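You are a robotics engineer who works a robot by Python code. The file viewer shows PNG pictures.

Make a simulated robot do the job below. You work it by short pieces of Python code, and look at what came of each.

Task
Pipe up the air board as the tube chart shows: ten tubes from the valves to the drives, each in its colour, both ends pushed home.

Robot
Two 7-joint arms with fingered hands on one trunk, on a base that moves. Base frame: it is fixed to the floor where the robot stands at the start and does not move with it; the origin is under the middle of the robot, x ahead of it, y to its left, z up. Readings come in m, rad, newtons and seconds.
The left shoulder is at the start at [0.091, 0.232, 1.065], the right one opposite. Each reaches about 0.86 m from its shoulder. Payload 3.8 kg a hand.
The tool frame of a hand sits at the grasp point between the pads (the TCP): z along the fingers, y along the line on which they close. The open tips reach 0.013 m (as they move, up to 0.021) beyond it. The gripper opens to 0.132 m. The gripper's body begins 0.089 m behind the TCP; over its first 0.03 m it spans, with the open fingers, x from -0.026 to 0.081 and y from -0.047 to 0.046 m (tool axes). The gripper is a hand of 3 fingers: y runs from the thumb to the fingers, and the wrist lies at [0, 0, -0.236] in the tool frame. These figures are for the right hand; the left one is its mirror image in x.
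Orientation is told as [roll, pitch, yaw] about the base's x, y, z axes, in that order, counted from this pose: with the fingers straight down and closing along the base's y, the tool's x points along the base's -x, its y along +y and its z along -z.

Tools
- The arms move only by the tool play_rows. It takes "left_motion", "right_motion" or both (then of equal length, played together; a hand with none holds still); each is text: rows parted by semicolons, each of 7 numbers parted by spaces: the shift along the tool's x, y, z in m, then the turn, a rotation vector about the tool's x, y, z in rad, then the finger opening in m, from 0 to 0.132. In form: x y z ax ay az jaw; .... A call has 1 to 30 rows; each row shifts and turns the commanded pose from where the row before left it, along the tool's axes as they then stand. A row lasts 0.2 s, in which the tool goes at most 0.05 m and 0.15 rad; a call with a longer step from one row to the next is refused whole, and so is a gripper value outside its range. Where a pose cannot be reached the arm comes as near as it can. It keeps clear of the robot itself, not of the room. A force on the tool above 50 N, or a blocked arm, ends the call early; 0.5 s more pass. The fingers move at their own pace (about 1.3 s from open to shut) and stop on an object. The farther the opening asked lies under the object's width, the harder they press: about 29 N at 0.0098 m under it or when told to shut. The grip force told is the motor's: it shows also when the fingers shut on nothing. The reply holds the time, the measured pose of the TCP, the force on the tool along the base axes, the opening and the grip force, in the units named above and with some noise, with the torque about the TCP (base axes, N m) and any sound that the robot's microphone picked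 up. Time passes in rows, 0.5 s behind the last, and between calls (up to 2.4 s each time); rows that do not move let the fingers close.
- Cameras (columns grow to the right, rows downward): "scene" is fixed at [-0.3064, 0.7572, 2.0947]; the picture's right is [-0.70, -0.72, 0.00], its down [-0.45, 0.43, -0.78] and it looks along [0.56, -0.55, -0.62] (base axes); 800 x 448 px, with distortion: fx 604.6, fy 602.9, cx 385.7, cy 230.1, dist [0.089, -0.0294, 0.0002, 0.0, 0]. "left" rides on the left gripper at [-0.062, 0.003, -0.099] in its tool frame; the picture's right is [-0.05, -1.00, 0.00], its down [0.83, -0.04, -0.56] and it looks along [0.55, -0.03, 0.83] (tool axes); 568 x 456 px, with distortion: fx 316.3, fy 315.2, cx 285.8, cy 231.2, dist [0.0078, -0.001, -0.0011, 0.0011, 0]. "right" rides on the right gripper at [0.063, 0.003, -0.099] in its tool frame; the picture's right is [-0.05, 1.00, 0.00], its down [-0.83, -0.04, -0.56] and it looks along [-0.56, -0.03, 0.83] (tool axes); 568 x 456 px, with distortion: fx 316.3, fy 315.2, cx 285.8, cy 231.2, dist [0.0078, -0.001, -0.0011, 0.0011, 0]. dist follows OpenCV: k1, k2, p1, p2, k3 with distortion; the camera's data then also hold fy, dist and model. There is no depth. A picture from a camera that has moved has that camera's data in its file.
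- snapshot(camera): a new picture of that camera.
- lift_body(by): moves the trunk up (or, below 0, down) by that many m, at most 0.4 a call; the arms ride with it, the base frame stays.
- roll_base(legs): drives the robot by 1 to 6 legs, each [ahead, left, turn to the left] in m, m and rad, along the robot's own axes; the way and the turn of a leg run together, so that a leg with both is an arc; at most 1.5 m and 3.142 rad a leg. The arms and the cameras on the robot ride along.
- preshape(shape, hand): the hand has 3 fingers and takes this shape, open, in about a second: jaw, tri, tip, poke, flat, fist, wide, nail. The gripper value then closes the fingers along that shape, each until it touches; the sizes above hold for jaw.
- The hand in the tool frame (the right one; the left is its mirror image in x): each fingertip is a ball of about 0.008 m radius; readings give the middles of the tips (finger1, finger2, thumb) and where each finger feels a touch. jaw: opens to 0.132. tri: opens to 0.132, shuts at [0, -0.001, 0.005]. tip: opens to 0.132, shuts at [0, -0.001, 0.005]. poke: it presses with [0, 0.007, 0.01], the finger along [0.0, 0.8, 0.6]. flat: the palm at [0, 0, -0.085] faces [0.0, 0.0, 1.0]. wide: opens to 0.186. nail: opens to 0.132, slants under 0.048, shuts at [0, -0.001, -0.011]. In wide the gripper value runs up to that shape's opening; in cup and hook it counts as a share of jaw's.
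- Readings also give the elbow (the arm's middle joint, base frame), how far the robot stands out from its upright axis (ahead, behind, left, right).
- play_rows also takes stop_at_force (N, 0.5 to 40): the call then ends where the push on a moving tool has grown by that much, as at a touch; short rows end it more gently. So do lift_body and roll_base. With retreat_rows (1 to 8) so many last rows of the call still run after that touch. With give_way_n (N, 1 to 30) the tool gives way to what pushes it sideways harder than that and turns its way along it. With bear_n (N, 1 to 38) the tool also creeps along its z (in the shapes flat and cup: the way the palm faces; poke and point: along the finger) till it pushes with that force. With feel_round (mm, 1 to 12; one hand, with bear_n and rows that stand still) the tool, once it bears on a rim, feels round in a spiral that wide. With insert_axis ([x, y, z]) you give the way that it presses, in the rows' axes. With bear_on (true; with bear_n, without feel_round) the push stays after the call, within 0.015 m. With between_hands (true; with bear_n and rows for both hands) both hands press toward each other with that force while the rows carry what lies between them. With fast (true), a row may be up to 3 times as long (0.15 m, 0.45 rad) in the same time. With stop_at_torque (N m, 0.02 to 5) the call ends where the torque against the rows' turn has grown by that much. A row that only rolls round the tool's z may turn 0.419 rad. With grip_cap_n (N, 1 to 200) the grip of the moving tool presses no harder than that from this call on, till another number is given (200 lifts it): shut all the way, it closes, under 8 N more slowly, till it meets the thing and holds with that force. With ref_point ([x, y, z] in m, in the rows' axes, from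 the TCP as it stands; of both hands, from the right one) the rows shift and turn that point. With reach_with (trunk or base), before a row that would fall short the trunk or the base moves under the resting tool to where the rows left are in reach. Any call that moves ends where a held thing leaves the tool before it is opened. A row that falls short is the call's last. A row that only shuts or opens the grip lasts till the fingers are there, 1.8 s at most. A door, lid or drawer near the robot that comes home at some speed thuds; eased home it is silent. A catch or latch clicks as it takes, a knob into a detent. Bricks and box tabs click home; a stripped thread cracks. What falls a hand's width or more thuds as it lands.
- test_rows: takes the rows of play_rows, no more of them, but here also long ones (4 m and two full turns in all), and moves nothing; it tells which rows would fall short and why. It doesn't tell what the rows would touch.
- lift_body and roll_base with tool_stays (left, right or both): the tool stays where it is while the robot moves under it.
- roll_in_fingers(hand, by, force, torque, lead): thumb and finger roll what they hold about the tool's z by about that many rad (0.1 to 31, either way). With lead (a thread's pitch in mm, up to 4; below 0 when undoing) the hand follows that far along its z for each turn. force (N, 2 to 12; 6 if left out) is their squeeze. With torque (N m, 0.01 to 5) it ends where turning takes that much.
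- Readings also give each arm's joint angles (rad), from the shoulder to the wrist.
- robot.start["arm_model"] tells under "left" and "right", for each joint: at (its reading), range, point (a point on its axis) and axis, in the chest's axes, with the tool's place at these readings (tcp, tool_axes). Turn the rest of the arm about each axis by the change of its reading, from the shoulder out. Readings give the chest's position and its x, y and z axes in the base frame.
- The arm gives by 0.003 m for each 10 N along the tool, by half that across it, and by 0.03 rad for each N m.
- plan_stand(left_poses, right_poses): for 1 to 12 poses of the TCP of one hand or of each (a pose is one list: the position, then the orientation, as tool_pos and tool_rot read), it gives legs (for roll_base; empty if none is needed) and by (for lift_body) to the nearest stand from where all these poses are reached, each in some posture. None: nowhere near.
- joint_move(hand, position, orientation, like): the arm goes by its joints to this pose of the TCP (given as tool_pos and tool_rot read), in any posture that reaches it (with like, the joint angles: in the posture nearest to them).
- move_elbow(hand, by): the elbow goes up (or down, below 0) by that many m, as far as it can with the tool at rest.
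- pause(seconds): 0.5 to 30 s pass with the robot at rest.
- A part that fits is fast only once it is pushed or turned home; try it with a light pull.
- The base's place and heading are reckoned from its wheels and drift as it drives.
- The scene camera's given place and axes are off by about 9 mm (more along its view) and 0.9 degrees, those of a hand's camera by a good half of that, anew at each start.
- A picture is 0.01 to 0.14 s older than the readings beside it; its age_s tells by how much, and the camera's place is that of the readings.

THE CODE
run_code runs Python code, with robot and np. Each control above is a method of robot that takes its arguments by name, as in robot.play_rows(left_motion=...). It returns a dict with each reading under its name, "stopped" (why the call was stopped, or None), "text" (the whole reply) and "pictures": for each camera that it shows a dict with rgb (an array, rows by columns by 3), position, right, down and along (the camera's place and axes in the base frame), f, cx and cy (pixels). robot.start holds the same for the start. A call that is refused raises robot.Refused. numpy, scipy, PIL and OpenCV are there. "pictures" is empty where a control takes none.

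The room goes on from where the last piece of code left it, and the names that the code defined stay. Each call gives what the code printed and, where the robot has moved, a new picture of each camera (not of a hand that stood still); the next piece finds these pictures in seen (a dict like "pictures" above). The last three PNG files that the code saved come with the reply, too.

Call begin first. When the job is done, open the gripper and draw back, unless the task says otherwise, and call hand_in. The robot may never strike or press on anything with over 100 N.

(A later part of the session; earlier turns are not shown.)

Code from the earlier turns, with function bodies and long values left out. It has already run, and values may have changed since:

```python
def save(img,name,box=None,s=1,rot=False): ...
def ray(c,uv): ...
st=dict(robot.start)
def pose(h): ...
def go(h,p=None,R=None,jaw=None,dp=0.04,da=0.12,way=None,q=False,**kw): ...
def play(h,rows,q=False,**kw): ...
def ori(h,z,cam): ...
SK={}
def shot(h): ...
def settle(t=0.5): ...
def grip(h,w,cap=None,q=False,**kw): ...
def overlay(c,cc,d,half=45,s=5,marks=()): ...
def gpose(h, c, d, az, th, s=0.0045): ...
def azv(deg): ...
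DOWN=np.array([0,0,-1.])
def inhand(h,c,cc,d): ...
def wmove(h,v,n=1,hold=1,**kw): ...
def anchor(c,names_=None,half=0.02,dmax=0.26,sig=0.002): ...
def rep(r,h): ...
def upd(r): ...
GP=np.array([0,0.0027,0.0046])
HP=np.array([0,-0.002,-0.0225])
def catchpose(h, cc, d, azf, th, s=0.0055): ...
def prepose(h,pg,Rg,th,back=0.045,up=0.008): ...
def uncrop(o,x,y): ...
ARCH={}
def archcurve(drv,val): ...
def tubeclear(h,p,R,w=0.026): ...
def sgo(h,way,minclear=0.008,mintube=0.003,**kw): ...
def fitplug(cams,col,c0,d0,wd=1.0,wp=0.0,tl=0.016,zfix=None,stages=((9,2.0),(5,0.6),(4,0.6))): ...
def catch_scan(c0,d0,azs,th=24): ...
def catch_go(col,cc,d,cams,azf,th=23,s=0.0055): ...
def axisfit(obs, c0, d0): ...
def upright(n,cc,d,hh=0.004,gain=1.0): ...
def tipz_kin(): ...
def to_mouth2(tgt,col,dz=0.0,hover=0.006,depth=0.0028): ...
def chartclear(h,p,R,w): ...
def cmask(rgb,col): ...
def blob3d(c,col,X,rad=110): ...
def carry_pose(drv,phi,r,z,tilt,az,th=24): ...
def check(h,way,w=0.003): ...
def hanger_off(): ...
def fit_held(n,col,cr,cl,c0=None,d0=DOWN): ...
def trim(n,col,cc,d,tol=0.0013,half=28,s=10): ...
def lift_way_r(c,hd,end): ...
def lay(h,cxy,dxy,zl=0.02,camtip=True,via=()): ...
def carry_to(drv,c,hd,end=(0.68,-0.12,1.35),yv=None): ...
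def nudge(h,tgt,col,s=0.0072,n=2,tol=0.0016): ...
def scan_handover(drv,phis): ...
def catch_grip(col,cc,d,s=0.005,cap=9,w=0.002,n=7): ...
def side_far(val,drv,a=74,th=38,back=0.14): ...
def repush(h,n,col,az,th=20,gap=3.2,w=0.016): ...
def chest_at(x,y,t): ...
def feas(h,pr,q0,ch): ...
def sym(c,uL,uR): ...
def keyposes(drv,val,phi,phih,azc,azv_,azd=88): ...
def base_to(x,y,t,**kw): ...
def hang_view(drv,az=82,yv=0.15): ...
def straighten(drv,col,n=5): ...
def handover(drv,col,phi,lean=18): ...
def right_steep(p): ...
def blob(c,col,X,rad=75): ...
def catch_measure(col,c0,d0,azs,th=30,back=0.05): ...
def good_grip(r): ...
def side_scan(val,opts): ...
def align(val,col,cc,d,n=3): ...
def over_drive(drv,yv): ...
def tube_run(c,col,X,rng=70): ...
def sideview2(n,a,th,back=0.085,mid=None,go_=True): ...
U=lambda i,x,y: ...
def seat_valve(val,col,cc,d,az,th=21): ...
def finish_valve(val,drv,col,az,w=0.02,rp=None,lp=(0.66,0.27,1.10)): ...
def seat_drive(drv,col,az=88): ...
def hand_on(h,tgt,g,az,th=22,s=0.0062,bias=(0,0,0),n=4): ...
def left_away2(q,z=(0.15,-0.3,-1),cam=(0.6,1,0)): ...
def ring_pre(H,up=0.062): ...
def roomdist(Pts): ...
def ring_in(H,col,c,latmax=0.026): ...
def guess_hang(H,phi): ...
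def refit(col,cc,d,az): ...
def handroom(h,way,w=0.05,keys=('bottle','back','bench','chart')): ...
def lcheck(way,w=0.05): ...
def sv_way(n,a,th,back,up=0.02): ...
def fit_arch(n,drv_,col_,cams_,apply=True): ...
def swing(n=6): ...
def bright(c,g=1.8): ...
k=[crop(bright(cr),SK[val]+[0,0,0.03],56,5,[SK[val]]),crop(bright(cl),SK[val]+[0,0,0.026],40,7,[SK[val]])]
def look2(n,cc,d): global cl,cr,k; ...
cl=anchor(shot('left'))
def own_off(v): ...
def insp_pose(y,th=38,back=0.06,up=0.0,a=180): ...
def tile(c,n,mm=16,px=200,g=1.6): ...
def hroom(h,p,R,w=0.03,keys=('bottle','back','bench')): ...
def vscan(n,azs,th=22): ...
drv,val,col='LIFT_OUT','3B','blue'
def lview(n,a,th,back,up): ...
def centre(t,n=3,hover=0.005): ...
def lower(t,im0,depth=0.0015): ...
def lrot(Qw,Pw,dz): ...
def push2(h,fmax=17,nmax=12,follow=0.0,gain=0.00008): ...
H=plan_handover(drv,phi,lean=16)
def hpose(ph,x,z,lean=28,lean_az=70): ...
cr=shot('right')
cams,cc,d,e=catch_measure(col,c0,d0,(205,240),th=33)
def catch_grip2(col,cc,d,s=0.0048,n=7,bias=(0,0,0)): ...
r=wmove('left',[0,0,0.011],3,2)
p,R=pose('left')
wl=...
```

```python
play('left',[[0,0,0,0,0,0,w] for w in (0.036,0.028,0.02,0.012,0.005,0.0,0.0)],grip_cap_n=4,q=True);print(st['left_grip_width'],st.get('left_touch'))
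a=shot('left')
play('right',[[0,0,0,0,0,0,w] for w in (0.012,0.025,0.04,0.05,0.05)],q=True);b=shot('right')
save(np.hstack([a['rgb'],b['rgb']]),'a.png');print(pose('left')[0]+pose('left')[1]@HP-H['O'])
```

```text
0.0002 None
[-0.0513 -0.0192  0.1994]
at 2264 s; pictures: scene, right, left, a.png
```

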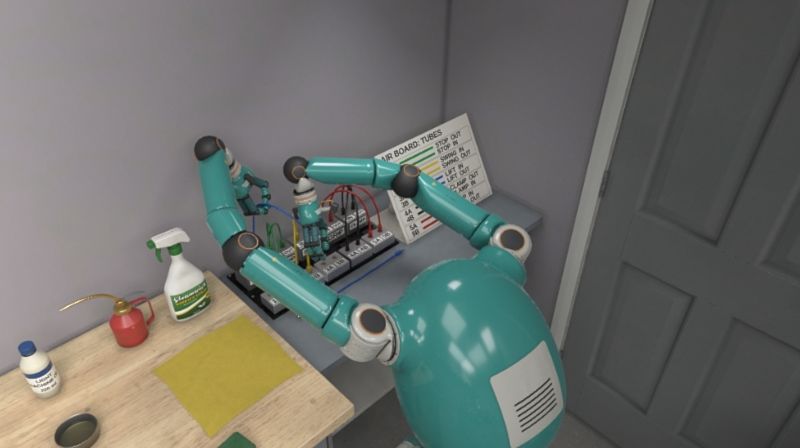

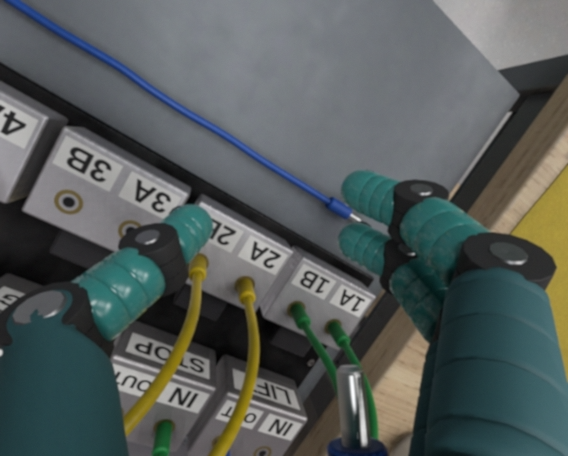

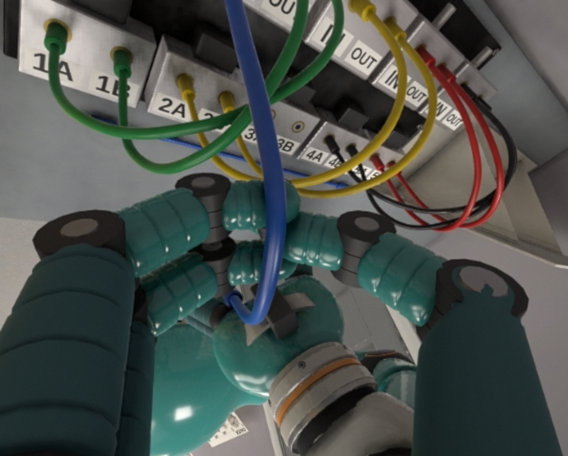

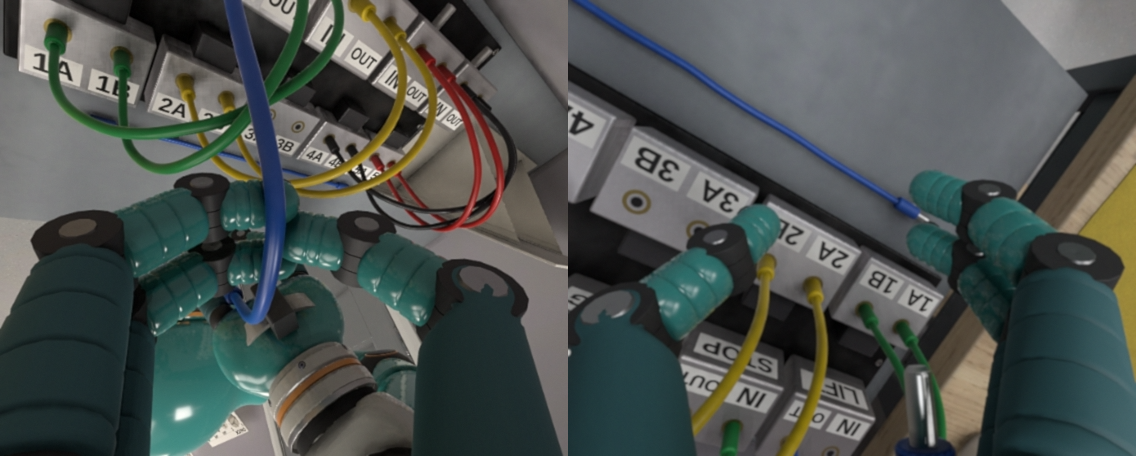

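```python
pg,Rg=catchpose('right',cc,d,205,33);pre=prepose('right',pg,Rg,33,0.06);p,R=pose('right')
way=[(p+azv(205)*0.035+[0,0,-0.002],R),pre];check('right',way,0.05)
go('right',way=way,jaw=0.05,dp=0.012,q=True)
sgo('left',[hpose(211,0.088,0.165),hpose(212,0.089,0.147)],dp=0.006,da=0.05,mintube=-0.008);settle(2)
save(np.hstack([shot('left')['rgb'],shot('right')['rgb']]),'a.png')
```

```text
track right margin 0.09 err 0.0000 clear 0.137 upper-chart [ 2.55  0.4  -1.32  1.09  2.19 -1.92 -0.71] [ 0.65 -0.24  1.21]
 chart (np.float64(0.2667),) tubes (np.float64(0.05182505781909612), '2B at z1.02 toolz -45') every row is in reach
at 2274 s; pictures: scene, right, left, a.png
```

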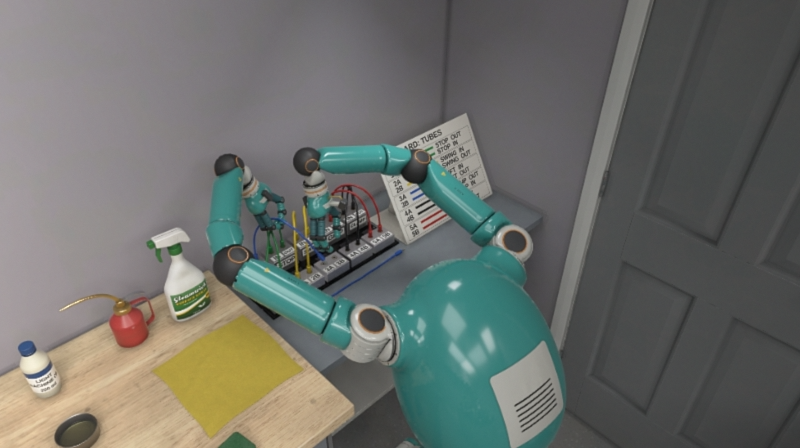

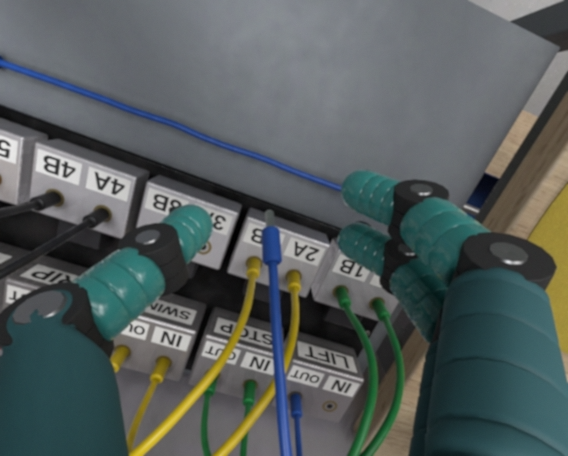

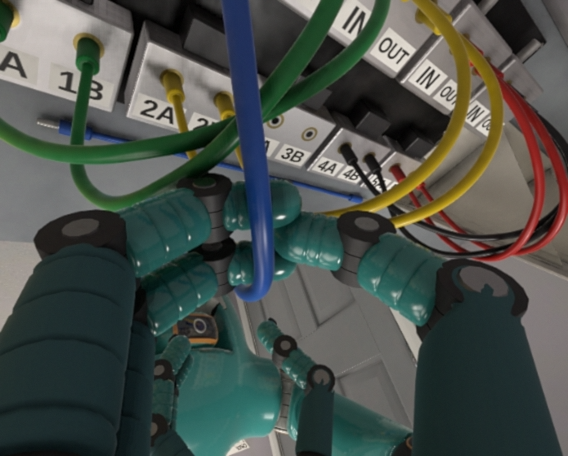

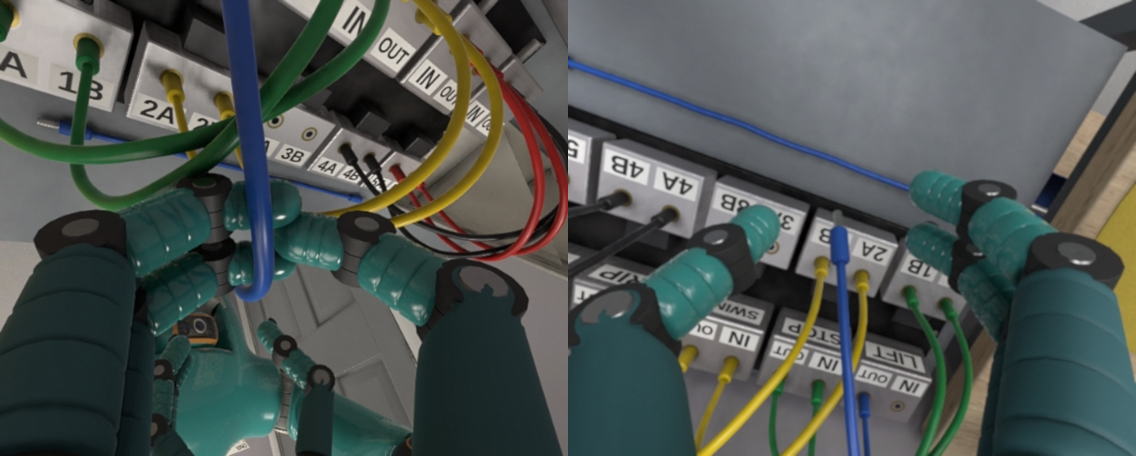

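```python
c=shot('right');o,dd=ray(c,np.array([272,244.]));ss=np.linspace(0.08,0.3,400);Ps=o+np.outer(ss,dd);i=np.argmin(np.abs(np.linalg.norm((Ps-SK[drv])[:,:2],axis=1)-0.212));c0=Ps[i];print(c0)
d0=azv(205)*np.sin(np.radians(40))+DOWN*np.cos(np.radians(40));catch_scan(c0,d0,(200,222,235),30)
cams,cc,d,e=catch_measure(col,c0,d0,(200,235),th=31)
print(np.degrees(np.arccos(-d[2])),np.degrees(np.arctan2(d[1],d[0]))%360,st['right_joint angles']);catch_scan(cc,d,(205,215,222),27)
```

```text
[0.7569 0.0183 0.9719]
track right margin 0.14 err 0.0000 clear 0.163 hand-valves [ 2.47  0.29 -1.41  1.01  2.03 -1.82 -0.74] [ 0.66 -0.22  1.18]
   200 every row is in reach (np.float64(0.03964995070699193), '2B at z1.00 toolz -31')
track right margin 0.14 err 0.0000 clear 0.135 upper-chart [ 2.38  0.37 -1.31  1.05  2.06 -1.77 -1.06] [ 0.67 -0.25  1.16]
   222 every row is in reach (np.float64(0.024539956331251583), '2B at z1.02 toolz -56')
track right margin 0.13 err 0.0000 clear 0.120 upper-chart [ 2.32  0.39 -1.25  1.03  2.09 -1.77 -1.28] [ 0.68 -0.26  1.14]
   235 every row is in reach (np.float64(0.015446590562304005), '2B at z1.02 toolz -56')
blob [0.7543 0.0161 0.9825] [0.0004 0.0004] fit [0.7541 0.0161 0.9818] [-0.581  -0.2897 -0.7606] 0.11 ['0 rings dl=[0. 0. 0.] mm res 0.00 px', '2 rings dl=[ 0.8 -2.6 -0.3] mm res 0.14 px']
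40.480657926001605 206.50648283367175 [2.335, 0.536, -1.206, 1.199, 2.142, -1.794, -1.21]
track right margin 0.11 err 0.0000 clear 0.131 upper-chart [ 2.47  0.27 -1.41  0.93  2.07 -1.87 -0.86] [ 0.66 -0.21  1.18]
   205 every row is in reach (np.float64(0.039262227543853445), '2B at z1.01 toolz -38')
track right margin 0.13 err 0.0000 clear 0.130 upper-chart [ 2.43  0.31 -1.36  0.95  2.09 -1.85 -1.  ] [ 0.66 -0.22  1.17]
   215 every row is in reach (np.float64(0.031698289066098534), '2B at z1.02 toolz -45')
track right margin 0.13 err 0.0000 clear 0.130 upper-chart [ 2.41  0.32 -1.33  0.95  2.1  -1.85 -1.11] [ 0.67 -0.23  1.16]
   222 every row is in reach (np.float64(0.02624222451164141), '2B at z1.02 toolz -56')
at 2284 s; pictures: scene, right, b.png
```

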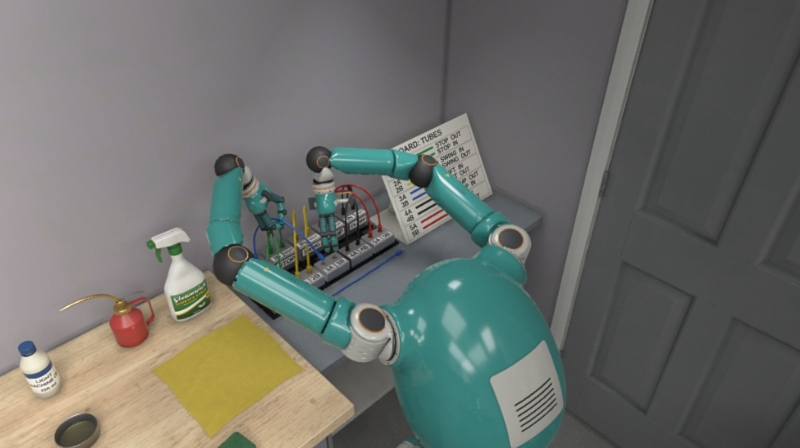

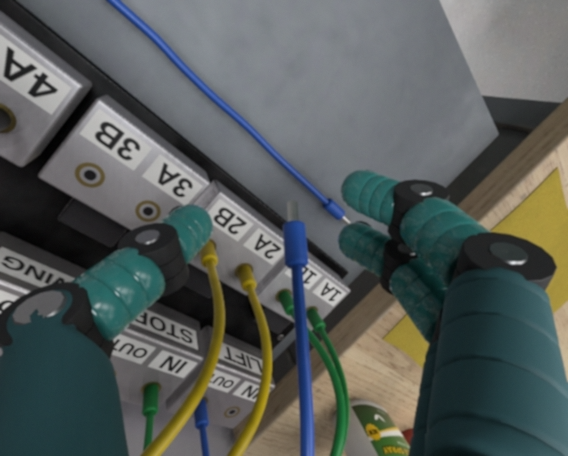

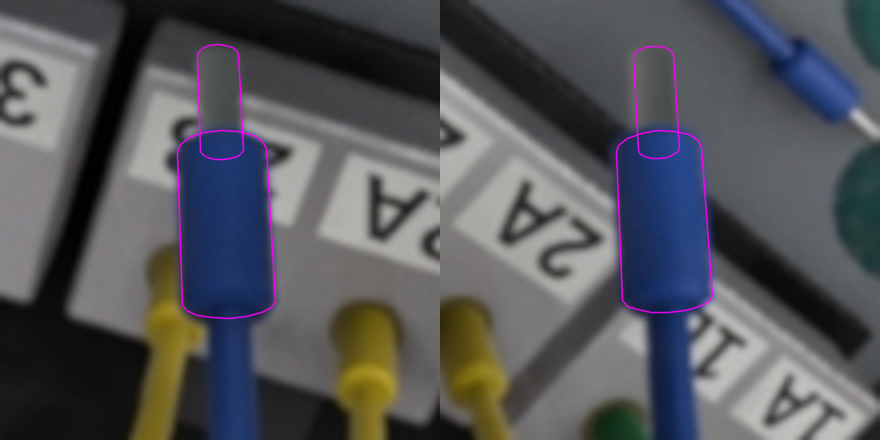

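```python
azf=218
q=catch_go(col,cc,d,cams,azf,27,0.005)
r=catch_grip2(col,cc,d,s=0.005,bias=np.array([0.0016,0,-0.0014]));print(good_grip(r))
```

```text
in hand [1.6 1.2 4. ] [0.5816 0.012  0.8134] fit shift [ 0.3 -1.5 -0. ] 0.10 GP [0.     0.0027 0.0046]
 off [ 1.  -1.4 -0. ] [0.46 0.   0.89] 0.10
 off [-1.4  1.8  0.7] [0.46 0.   0.89] 0.09
 off [-1.  -2.4  2.5] [0.46 0.01 0.89] 0.10
 off [-0.1  0.9 -2.9] [0.46 0.   0.89] 0.09
 off [-0.   0.7  2.3] [0.46 0.   0.89] 0.09
 off [-0.6  1.2  0.3] [0.46 0.01 0.89] 0.09
  p [0.7591 0.0161 0.9878] F [-0.06, -0.12, -0.01] w 0.0018 g 6.3   [[0.0081, 0.0074, 0.0064], [-0.005, 0.0062, -0.0009], [0.0022, -0.0033, 0.004]]
[[0.0122, 0.0122, 0.006], [-0.0119, 0.0054, 0.0034], [-0.0004, -0.0086, 0.0042]]
False
at 2307 s; pictures: scene, right, a.png
```

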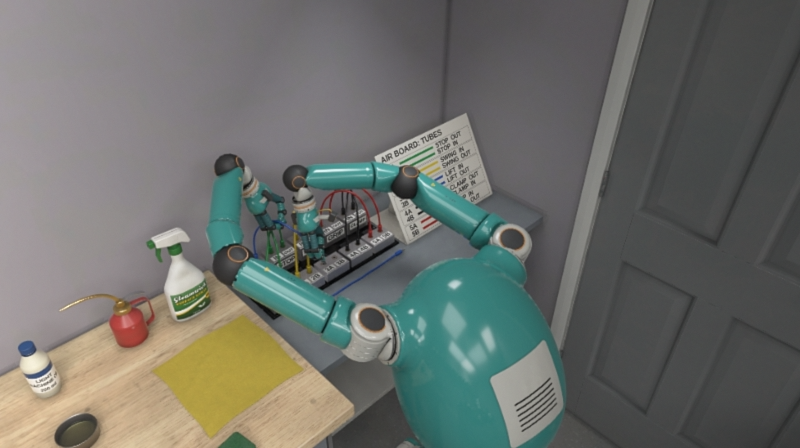

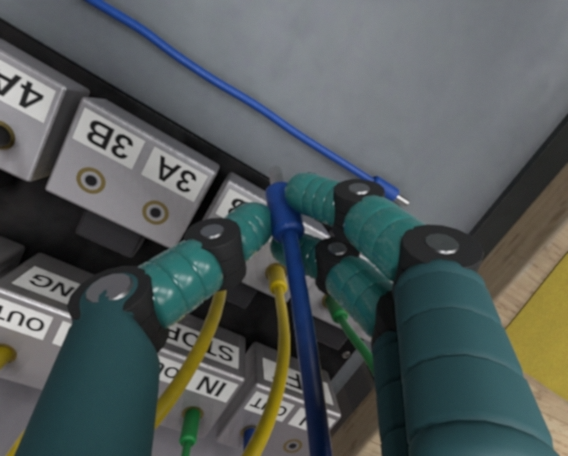

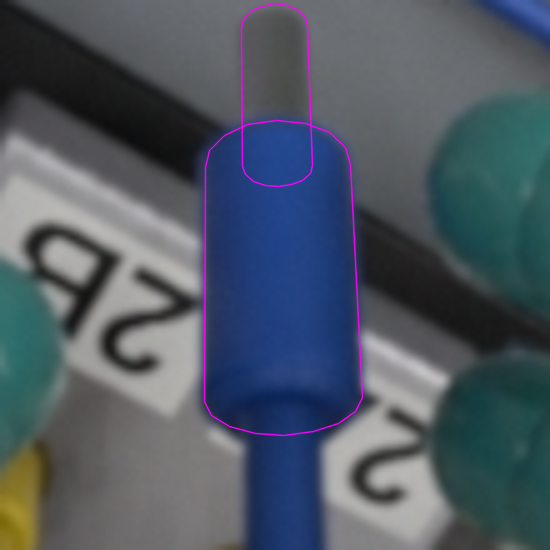

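```python
play('right',[[0,0,0,0,0,0,w] for w in (0.006,0.012,0.02,0.026,0.026)],q=True);settle(1.5)
r=catch_grip2(col,cc,d,s=0.005,n=9,bias=np.array([-0.0004,0,0.0]));print(good_grip(r))
```

```text
off [0.6 9.  1.3] [ 0.46 -0.01  0.89] 0.17
 off [0.9 9.  0.7] [0.45 0.02 0.89] 0.26
 off [-0.3  1.7  1.1] [0.45 0.02 0.89] 0.25
  p [0.7528 0.0247 0.989 ] F [0.03, 0.0, 0.36] w 0.0033 g 8.9   [[0.0058, 0.0064, 0.008], [-0.0066, 0.0062, 0.0029], [-0.0002, -0.0032, 0.0034]]
[[0.0123, 0.0081, 0.0045], [-0.0122, 0.009, 0.0051], [0.0004, -0.009, 0.0034]]
True
at 2322 s; pictures: scene, right, a.png
```

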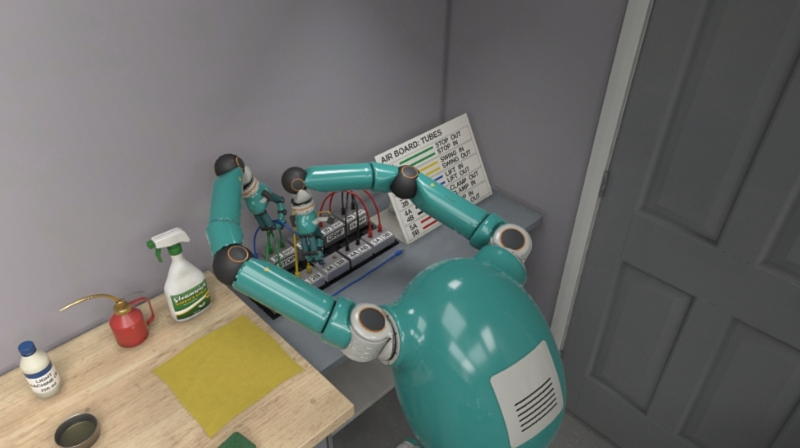

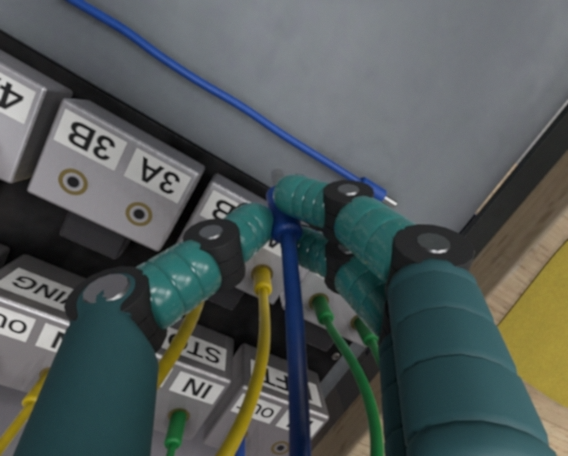

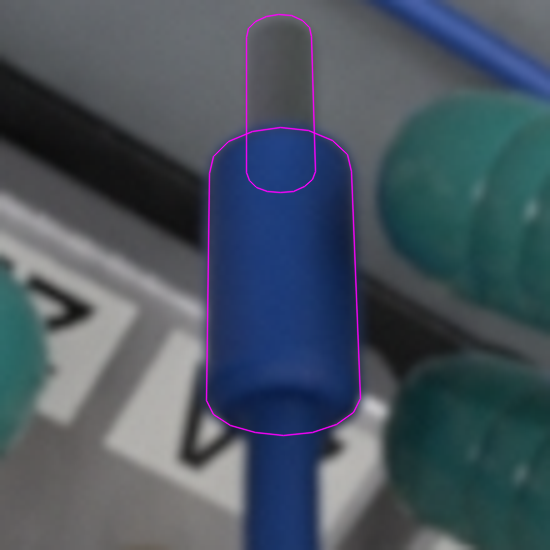

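```python
r=wmove('right',[0.003,0,0.03],5,1);r=wmove('left',[0,0,0.005],2,2);print(r['left_mean force'],r['right_mean force']);a=shot('left')
play('left',[[0,0,0,0,0,0,w] for w in (0.008,0.016,0.03,0.045,0.045,0.045)],q=True);settle();b=shot('left');rep(st,'right')
save(np.hstack([a['rgb'],b['rgb']]),'a.png')
```

```text
[0.4, 0.17, -0.08] [0.22, 0.02, -0.35]
  p [0.7555 0.0259 1.0195] F [-0.1, -0.7, 0.0] w 0.0015 g 6.5   None
at 2331 s; pictures: scene, right, left, a.png
```

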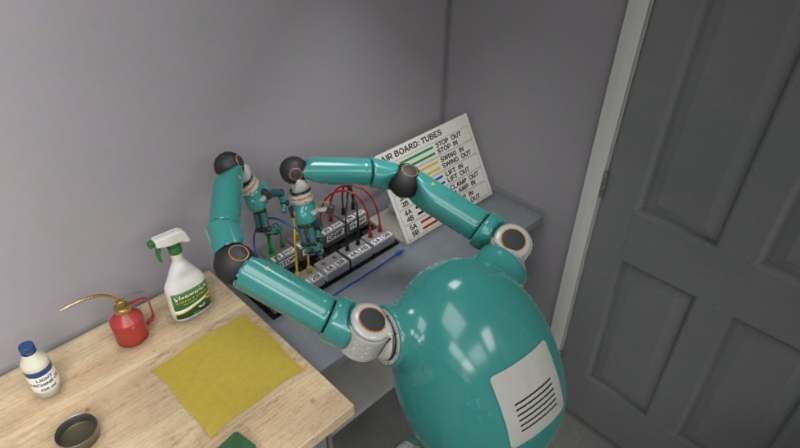

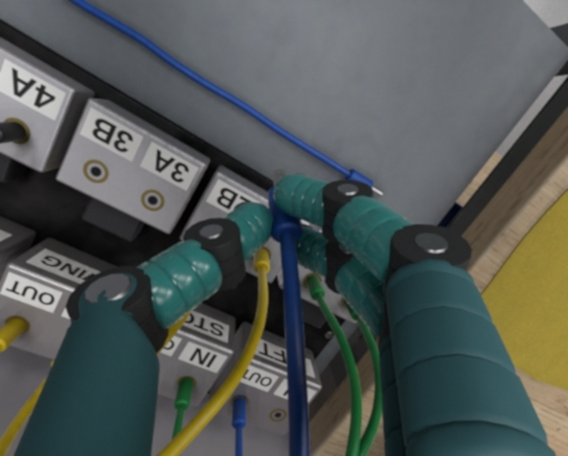

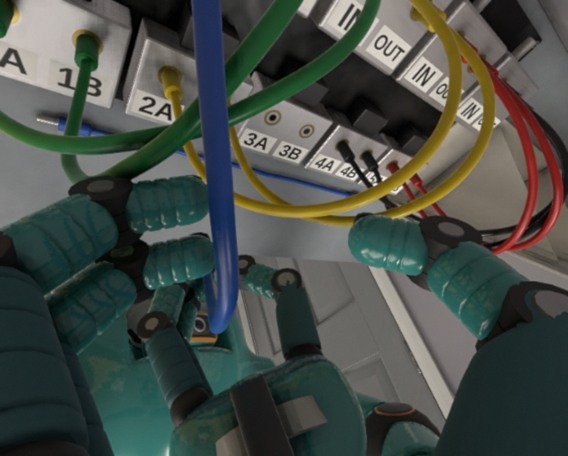

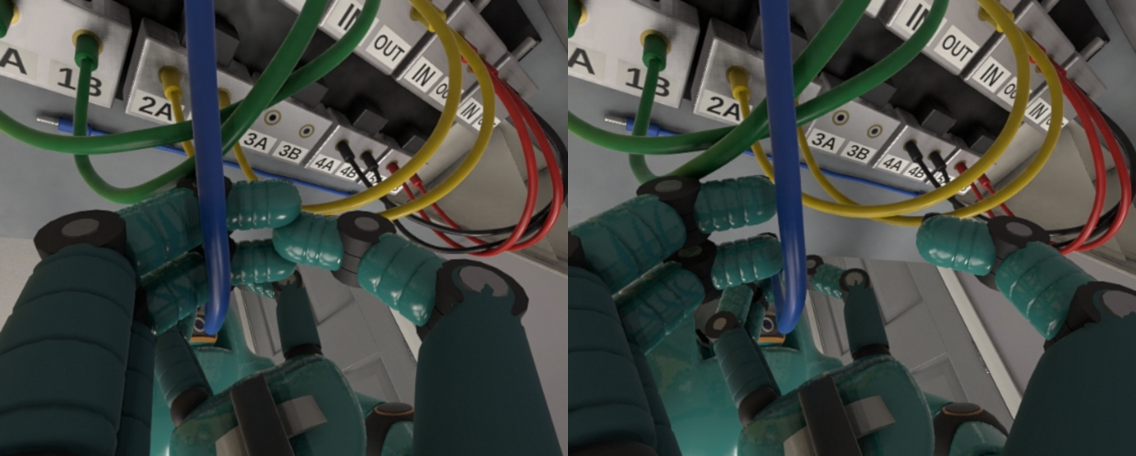

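```python
p,R=pose('left')
r=wmove('left',R[:,1]*0.011-R[:,2]*0.008,3,2);print(r['left_mean force'],r['right_mean force'],r['right_grip_width'],r.get('right_touch'));a=shot('left')
if abs(r['right_mean force'][2])<0.9:
    r=wmove('left',-R[:,2]*0.022+R[:,1]*0.002,4,2);print(r['left_mean force'],r['right_mean force'],r['right_grip_width'],r['right_fingertips'])
b=shot('left');save(np.hstack([a['rgb'],b['rgb']]),'a.png')
```

```text
[-0.1, -0.16, 0.01] [0.15, -0.04, 0.08] 0.0015 [[0.0058, 0.0058, 0.0076], [-0.0065, 0.0075, 0.0048], [-0.0006, -0.0021, 0.0033]]
[0.0, -0.01, 0.0] [0.17, -0.24, -0.19] 0.0015 [[0.0123, 0.0081, 0.0045], [-0.0122, 0.009, 0.0051], [-0.0002, -0.0083, 0.004]]
at 2334 s; pictures: scene, left, a.png
```

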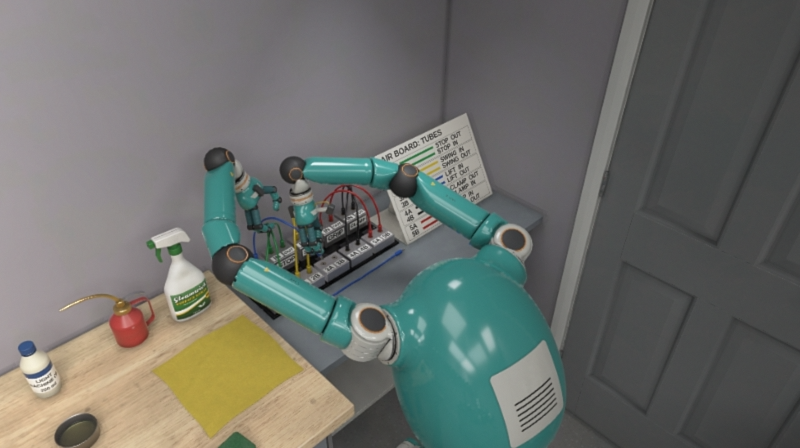

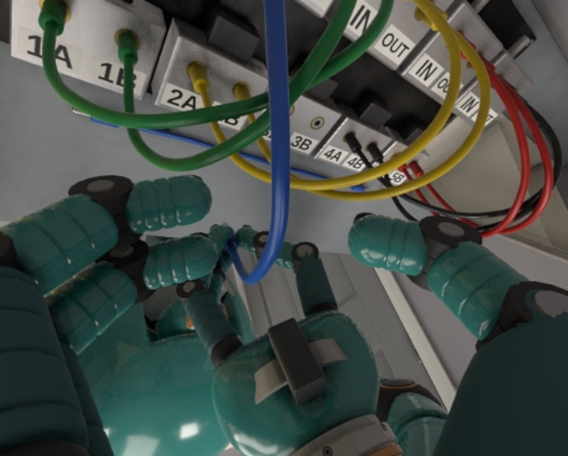

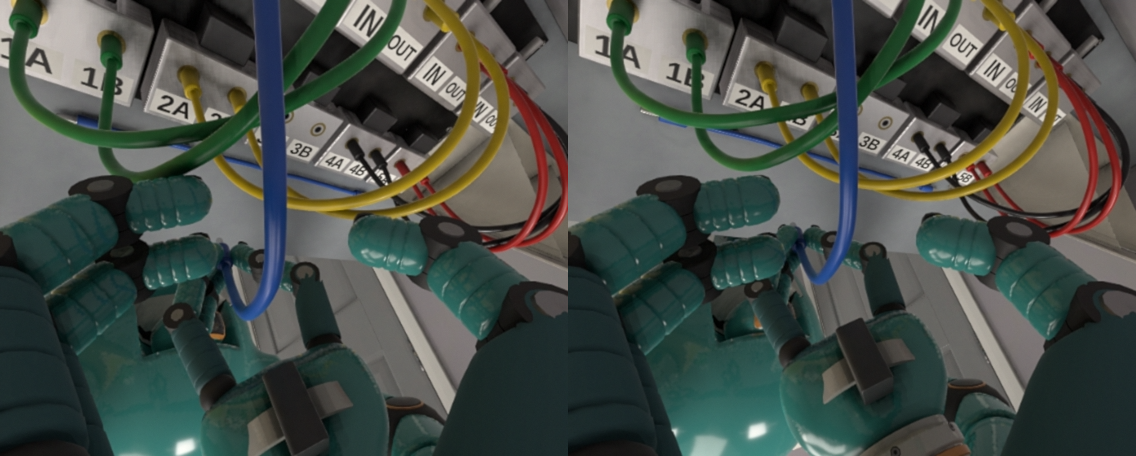

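```python
p,R=pose('left');sgo('left',[(p-R[:,2]*0.03+[0.0,0.01,0],R)],jaw=0.045,dp=0.015)
az=240
way=[carry_pose(drv,215,0.216,1.02,40,224,27),carry_pose(drv,227,0.222,1.015,36,232,27),carry_pose(drv,233,0.232,0.985,22,238,25),carry_pose(drv,234,0.232,0.957,8,240,23),gpose('right',SK[val]+[0,0,0.040],DOWN,azv(az),np.radians(21),0.005)]
for i in range(1,6): print(i,tubeclear('right',*way[i-1],0.003))
check('right',way)
```

```text
1 (np.float64(0.04001961860941569), '2B at z1.04 toolz -38')
2 (np.float64(0.039773277713870056), '2B at z1.02 toolz -5')
3 (np.float64(0.04288374523871523), '4A at z1.01 toolz -38')
4 (np.float64(0.02307748742093116), '4A at z1.00 toolz -45')
5 (np.float64(0.010314106096537334), '4A at z1.00 toolz -68')
track right margin 0.05 err 0.0000 clear 0.085 fore-chart [ 2.16  0.89 -1.28  1.73  1.71 -1.29 -1.35] [ 0.66 -0.43  1.13]
 chart (np.float64(0.1324),) tubes (np.float64(0.010314106096537344), '4A at z1.00 toolz -68') every row is in reach
at 2335 s; pictures: scene, left
```

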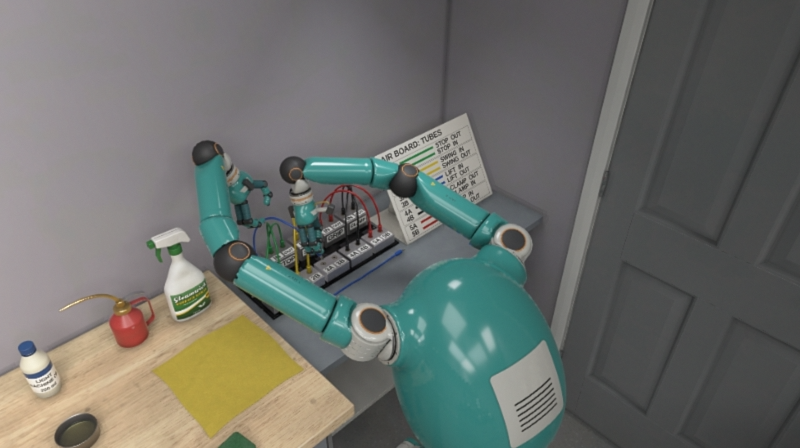

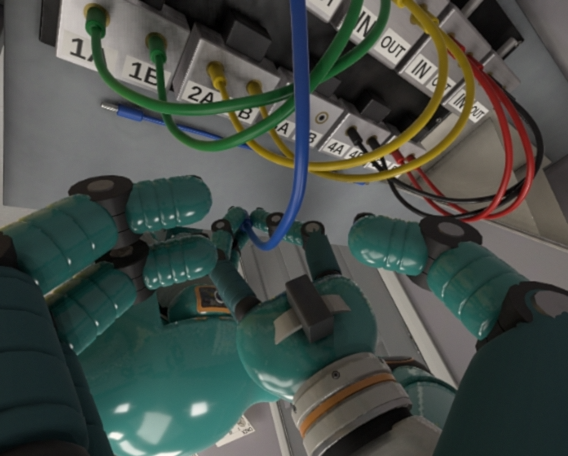

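```python
ims=[]
for i in range(3):
    sgo('right',[way[i]],dp=0.01,da=0.06);r=settle();print(i,r['right_mean force'],r['right_grip_width'],r.get('right_touch'));ims.append(shot('left')['rgb'])
    if np.linalg.norm(r['right_mean force'])>1.5: break
save(np.hstack(ims[-2:]),'a.png')
```

```text
0 [0.03, 0.22, -0.21] 0.0011 [[0.0061, 0.0063, 0.0079], [-0.007, 0.0059, 0.0041], [0.0004, -0.0032, 0.0045]]
1 [0.13, -0.02, 0.28] 0.0015 [[0.0056, 0.0047, 0.0085], [-0.0077, 0.006, 0.0045], [0.0002, -0.0028, 0.0034]]
2 [0.06, 0.36, -0.13] 0.002 [[0.0054, 0.0052, 0.0094], [-0.0068, 0.0063, 0.0039], [0.0004, -0.0018, 0.0037]]
at 2341 s; pictures: scene, right, a.png
```

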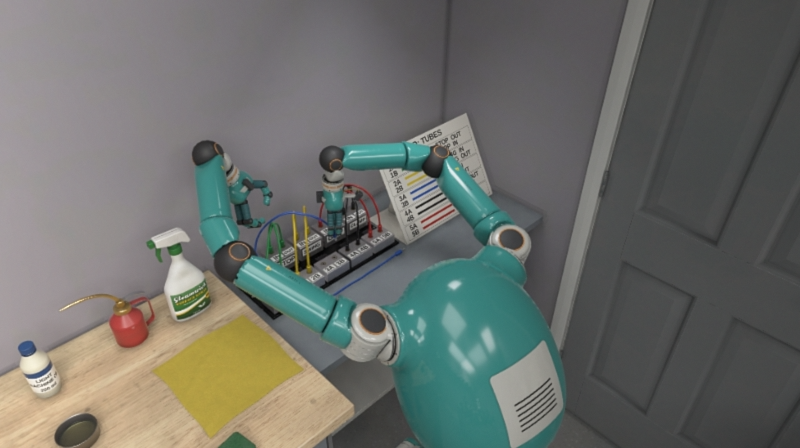

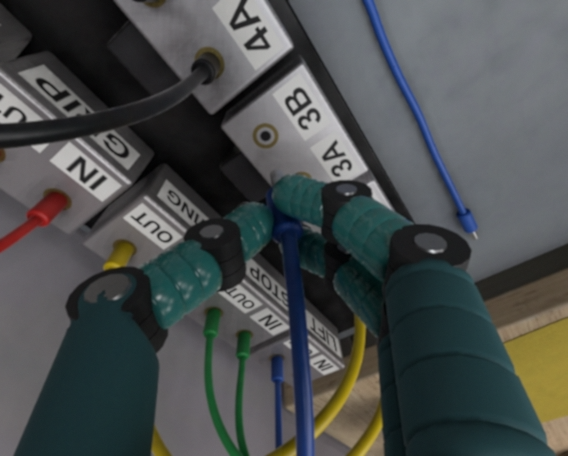

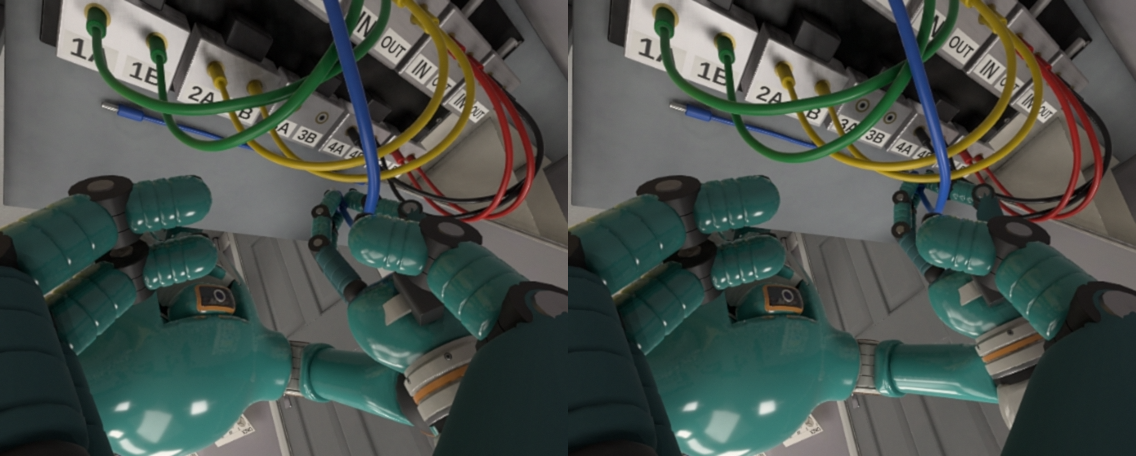

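```python
ims=[]
mid=((way[3][0]+way[4][0])/2,way[4][1])
for i,w_ in enumerate([way[3],mid,way[4]]):
    sgo('right',[w_],dp=0.006,da=0.05);r=settle();print(i,r['right_mean force'],r['right_grip_width'],r.get('right_touch'));ims.append(shot('left')['rgb'])
    if np.linalg.norm(r['right_mean force'])>1.5: break
save(np.hstack(ims[-2:]),'a.png')
```

```text
0 [0.42, 0.32, 0.2] 0.0019 [[0.0066, 0.0051, 0.0074], [-0.0072, 0.006, 0.0035], [0.0004, -0.0026, 0.0047]]
1 [-0.01, 0.57, 0.05] 0.0019 [[0.0056, 0.0053, 0.0074], [-0.0066, 0.0055, 0.0036], [0.0, -0.0019, 0.0041]]
2 [0.16, 0.54, 0.64] 0.0019 [[0.0056, 0.0052, 0.0071], [-0.0068, 0.0062, 0.0045], [-0.0002, -0.0019, 0.0045]]
at 2346 s; pictures: scene, right, a.png
```

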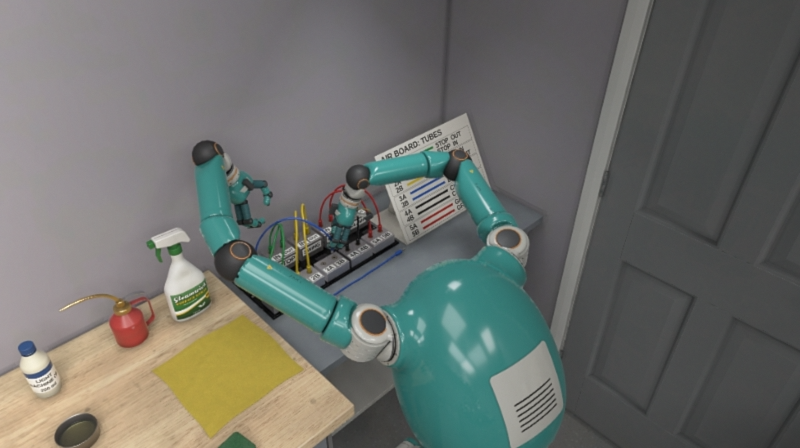

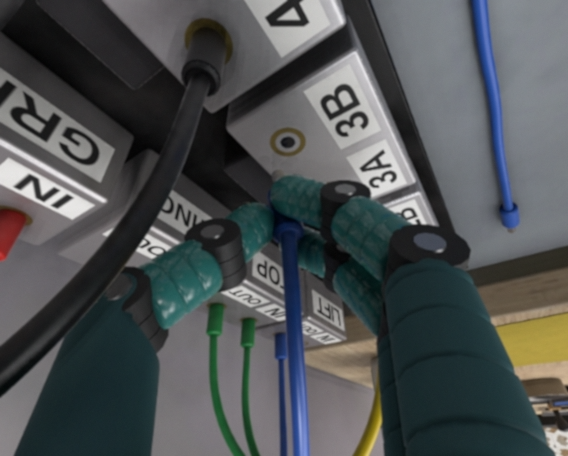

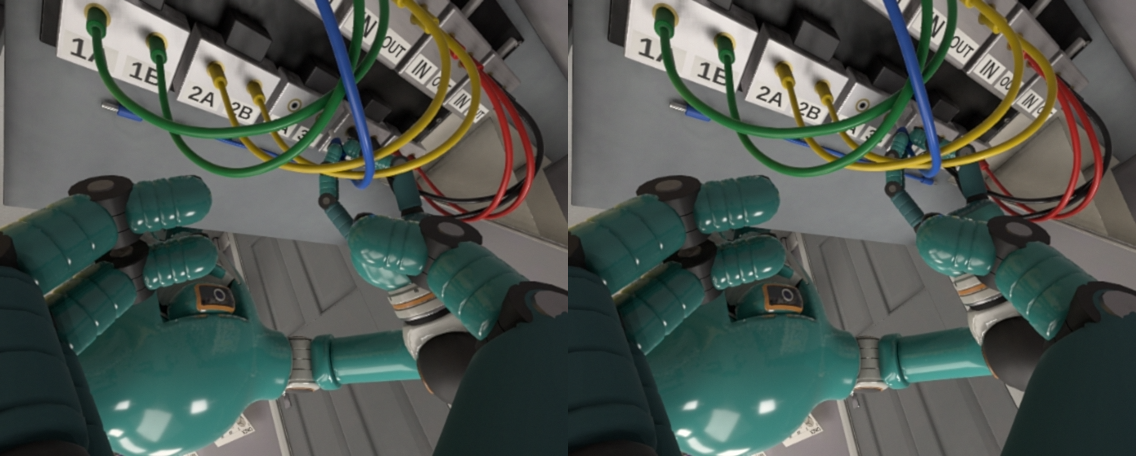

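```python
ARCH['3B_']=archcurve(drv,val)+np.outer(np.sin(np.linspace(0,np.pi,len(archcurve(drv,val)))),[0,0,0.025])
wl=[(np.array([0.88,0.16,1.14]),ori('left',[0.12,-0.3,-1],azv(28))),(np.array([0.80,0.215,1.14]),ori('left',[0.2,-0.25,-1],azv(62))),(np.array([0.70,0.20,1.08]),ori('left',[0.25,-0.25,-1],azv(110)))]
for a,th,b in ((140,40,0.09),(148,42,0.09),(135,42,0.095)):
    print(a,th,end=' ');lcheck(wl+sv_way(val,a,th,b,0.012),0.05)
```

```text
140 40 m 0.00 e 0.003 arm 0.046 cam-bottle hand (0.05, 'bottle') tubes 0.036 every row is in reach
148 42 m 0.00 e 0.031 arm 0.046 cam-bottle hand (0.05, 'bottle') tubes 0.049 left hand would fall short: row 4, 5 (row 4: joint 4, 6 at its end (1 is at the shoulder); short by 0.035 m and 0.122 rad; another posture o
135 42 m 0.00 e 0.004 arm 0.046 cam-bottle hand (0.05, 'bottle') tubes 0.031 every row is in reach
at 2346 s; pictures: scene
```

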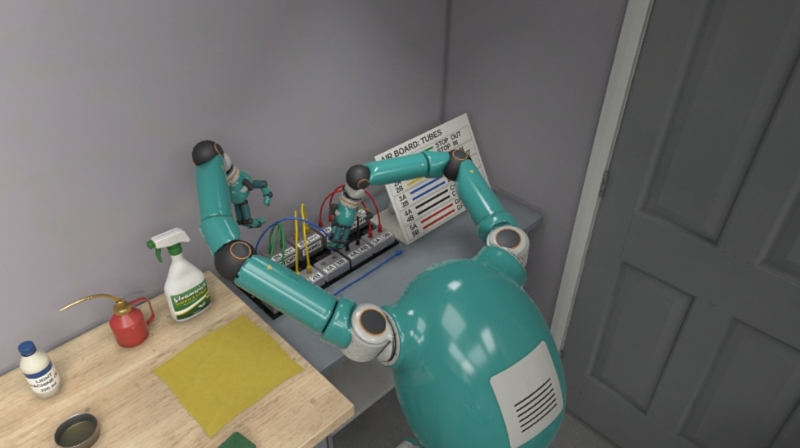

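```python
def svp(n,a,th,back,up=0.012):
    pg_,Rg_=gpose('left',SK[n]+[0,0,0.03],DOWN,azv(a),np.radians(th));return pg_+azv(a)*back+[0,0,up],Rg_
for a,th,b in ((138,32,0.085),(145,30,0.08),(135,36,0.085)):
    ps,Rs=svp(val,a,th,b);print(a,th,end=' ');lcheck(wl+[(ps+[-0.02,0.02,0.05],Rs),(ps,Rs)],0.05)
```

```text
138 32 m 0.12 e 0.000 arm 0.046 cam-bottle hand (0.05, 'bottle') tubes 0.028 every row is in reach
145 30 m 0.14 e 0.000 arm 0.046 cam-bottle hand (0.05, 'bottle') tubes 0.035 every row is in reach
135 36 m 0.09 e 0.000 arm 0.046 cam-bottle hand (0.05, 'bottle') tubes 0.024 every row is in reach
at 2346 s; pictures: scene
```

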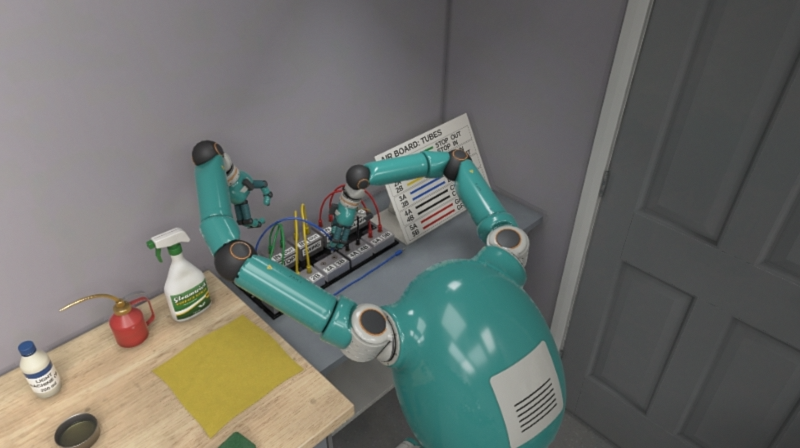

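```python
ps,Rs=svp(val,140,34,0.085,0.002);w_=wl+[(ps+[-0.02,0.02,0.05],Rs),(ps,Rs)];lcheck(w_,0.05)
sgo('left',w_,jaw=0.05,minclear=0.02);settle();rep(st,'right')
look2(val,None,None)
```

```text
m 0.07 e 0.000 arm 0.046 cam-bottle hand (0.05, 'bottle') tubes 0.032 every row is in reach
  p [ 0.8196 -0.0775  0.941 ] F [0.23, 0.47, 0.25] w 0.0019 g 9.0   [[0.0058, 0.0049, 0.0072], [-0.0067, 0.0058, 0.0036], [0.0001, -0.0016, 0.0044]]
2 rings dl=[-0.7 -3.4  0.8] mm res 0.08 px | 1 rings dl=[ 1.3 -1.  -0.2] mm res 0.01 px
at 2351 s; pictures: scene, left, a.png
```

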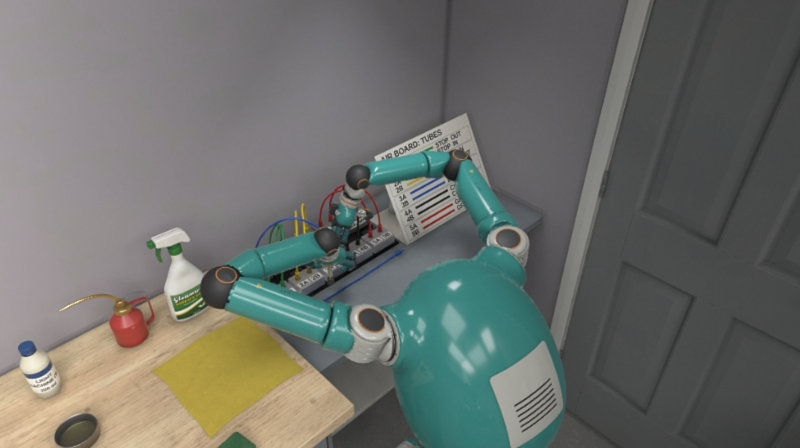

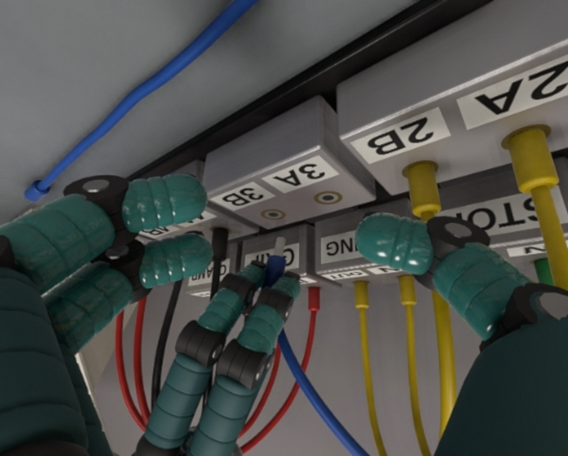

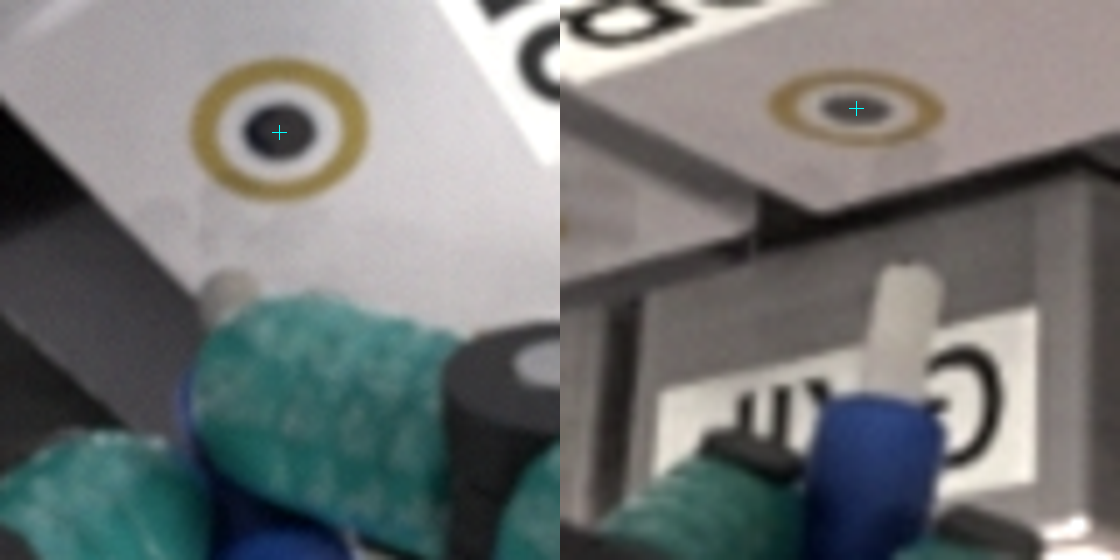

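```python
a,b=k[0][1],k[1][1]
obs=[(cr,uncrop(a,232,298),0.026),(cr,(289,231),-0.011),(cl,uncrop(b,350,278),0.026),(cl,uncrop(b,321,425),0.011),(cl,uncrop(b,307,510),None)]
cc,d=axisfit(obs,SK[val]+[0,0,0.04],DOWN);print('tip',np.round((cc+d*0.026-SK[val])*1000,1),d,inhand('right',cr,cc,d))
save(np.hstack([overlay(bright(cr),cc,d,70,4,[SK[val]]),overlay(bright(cl),cc,d,56,5,[SK[val]])]),'b.png')
```

```text
res [ 0.  -0.4  0.1  0.7 -0.4 -0.2 -0.  -0.4  0.5]
tip [ 7.1  2.1 15.4] [ 0.1715  0.0608 -0.9833] (array([0.0024, 0.0024, 0.0086]), array([ 0.2236, -0.1162,  0.9677]))
at 2351 s; pictures: b.png
```

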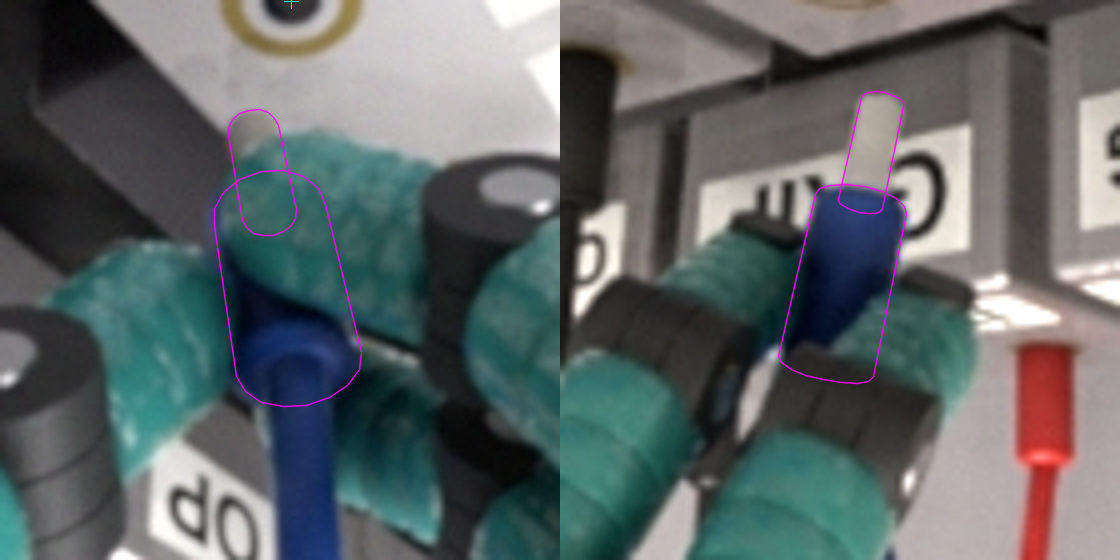

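```python
ARCH.pop('3B_')
cc1,d1=upright(val,cc,d,0.005,1.0)
look2(val,cc1,d1);print(np.round((cc1+d1*0.026-SK[val])*1000,1),d1);rep(st,'right')
```

```text
turn 10.5 deg, clear (np.float64(0.01269867059675496), '4A at z1.01 toolz -112')
2 rings dl=[-0.8 -3.3  0.9] mm res 0.07 px | 1 rings dl=[ 0.8 -2.4 -1.1] mm res 0.03 px
[ 0.3 -0.7  4.9] [-0.0029  0.0036 -1.    ]
  p [ 0.8189 -0.0783  0.9308] F [0.3, 0.8, 0.2] w 0.0020 g 9.2   None
at 2356 s; pictures: scene, right, a.png
```

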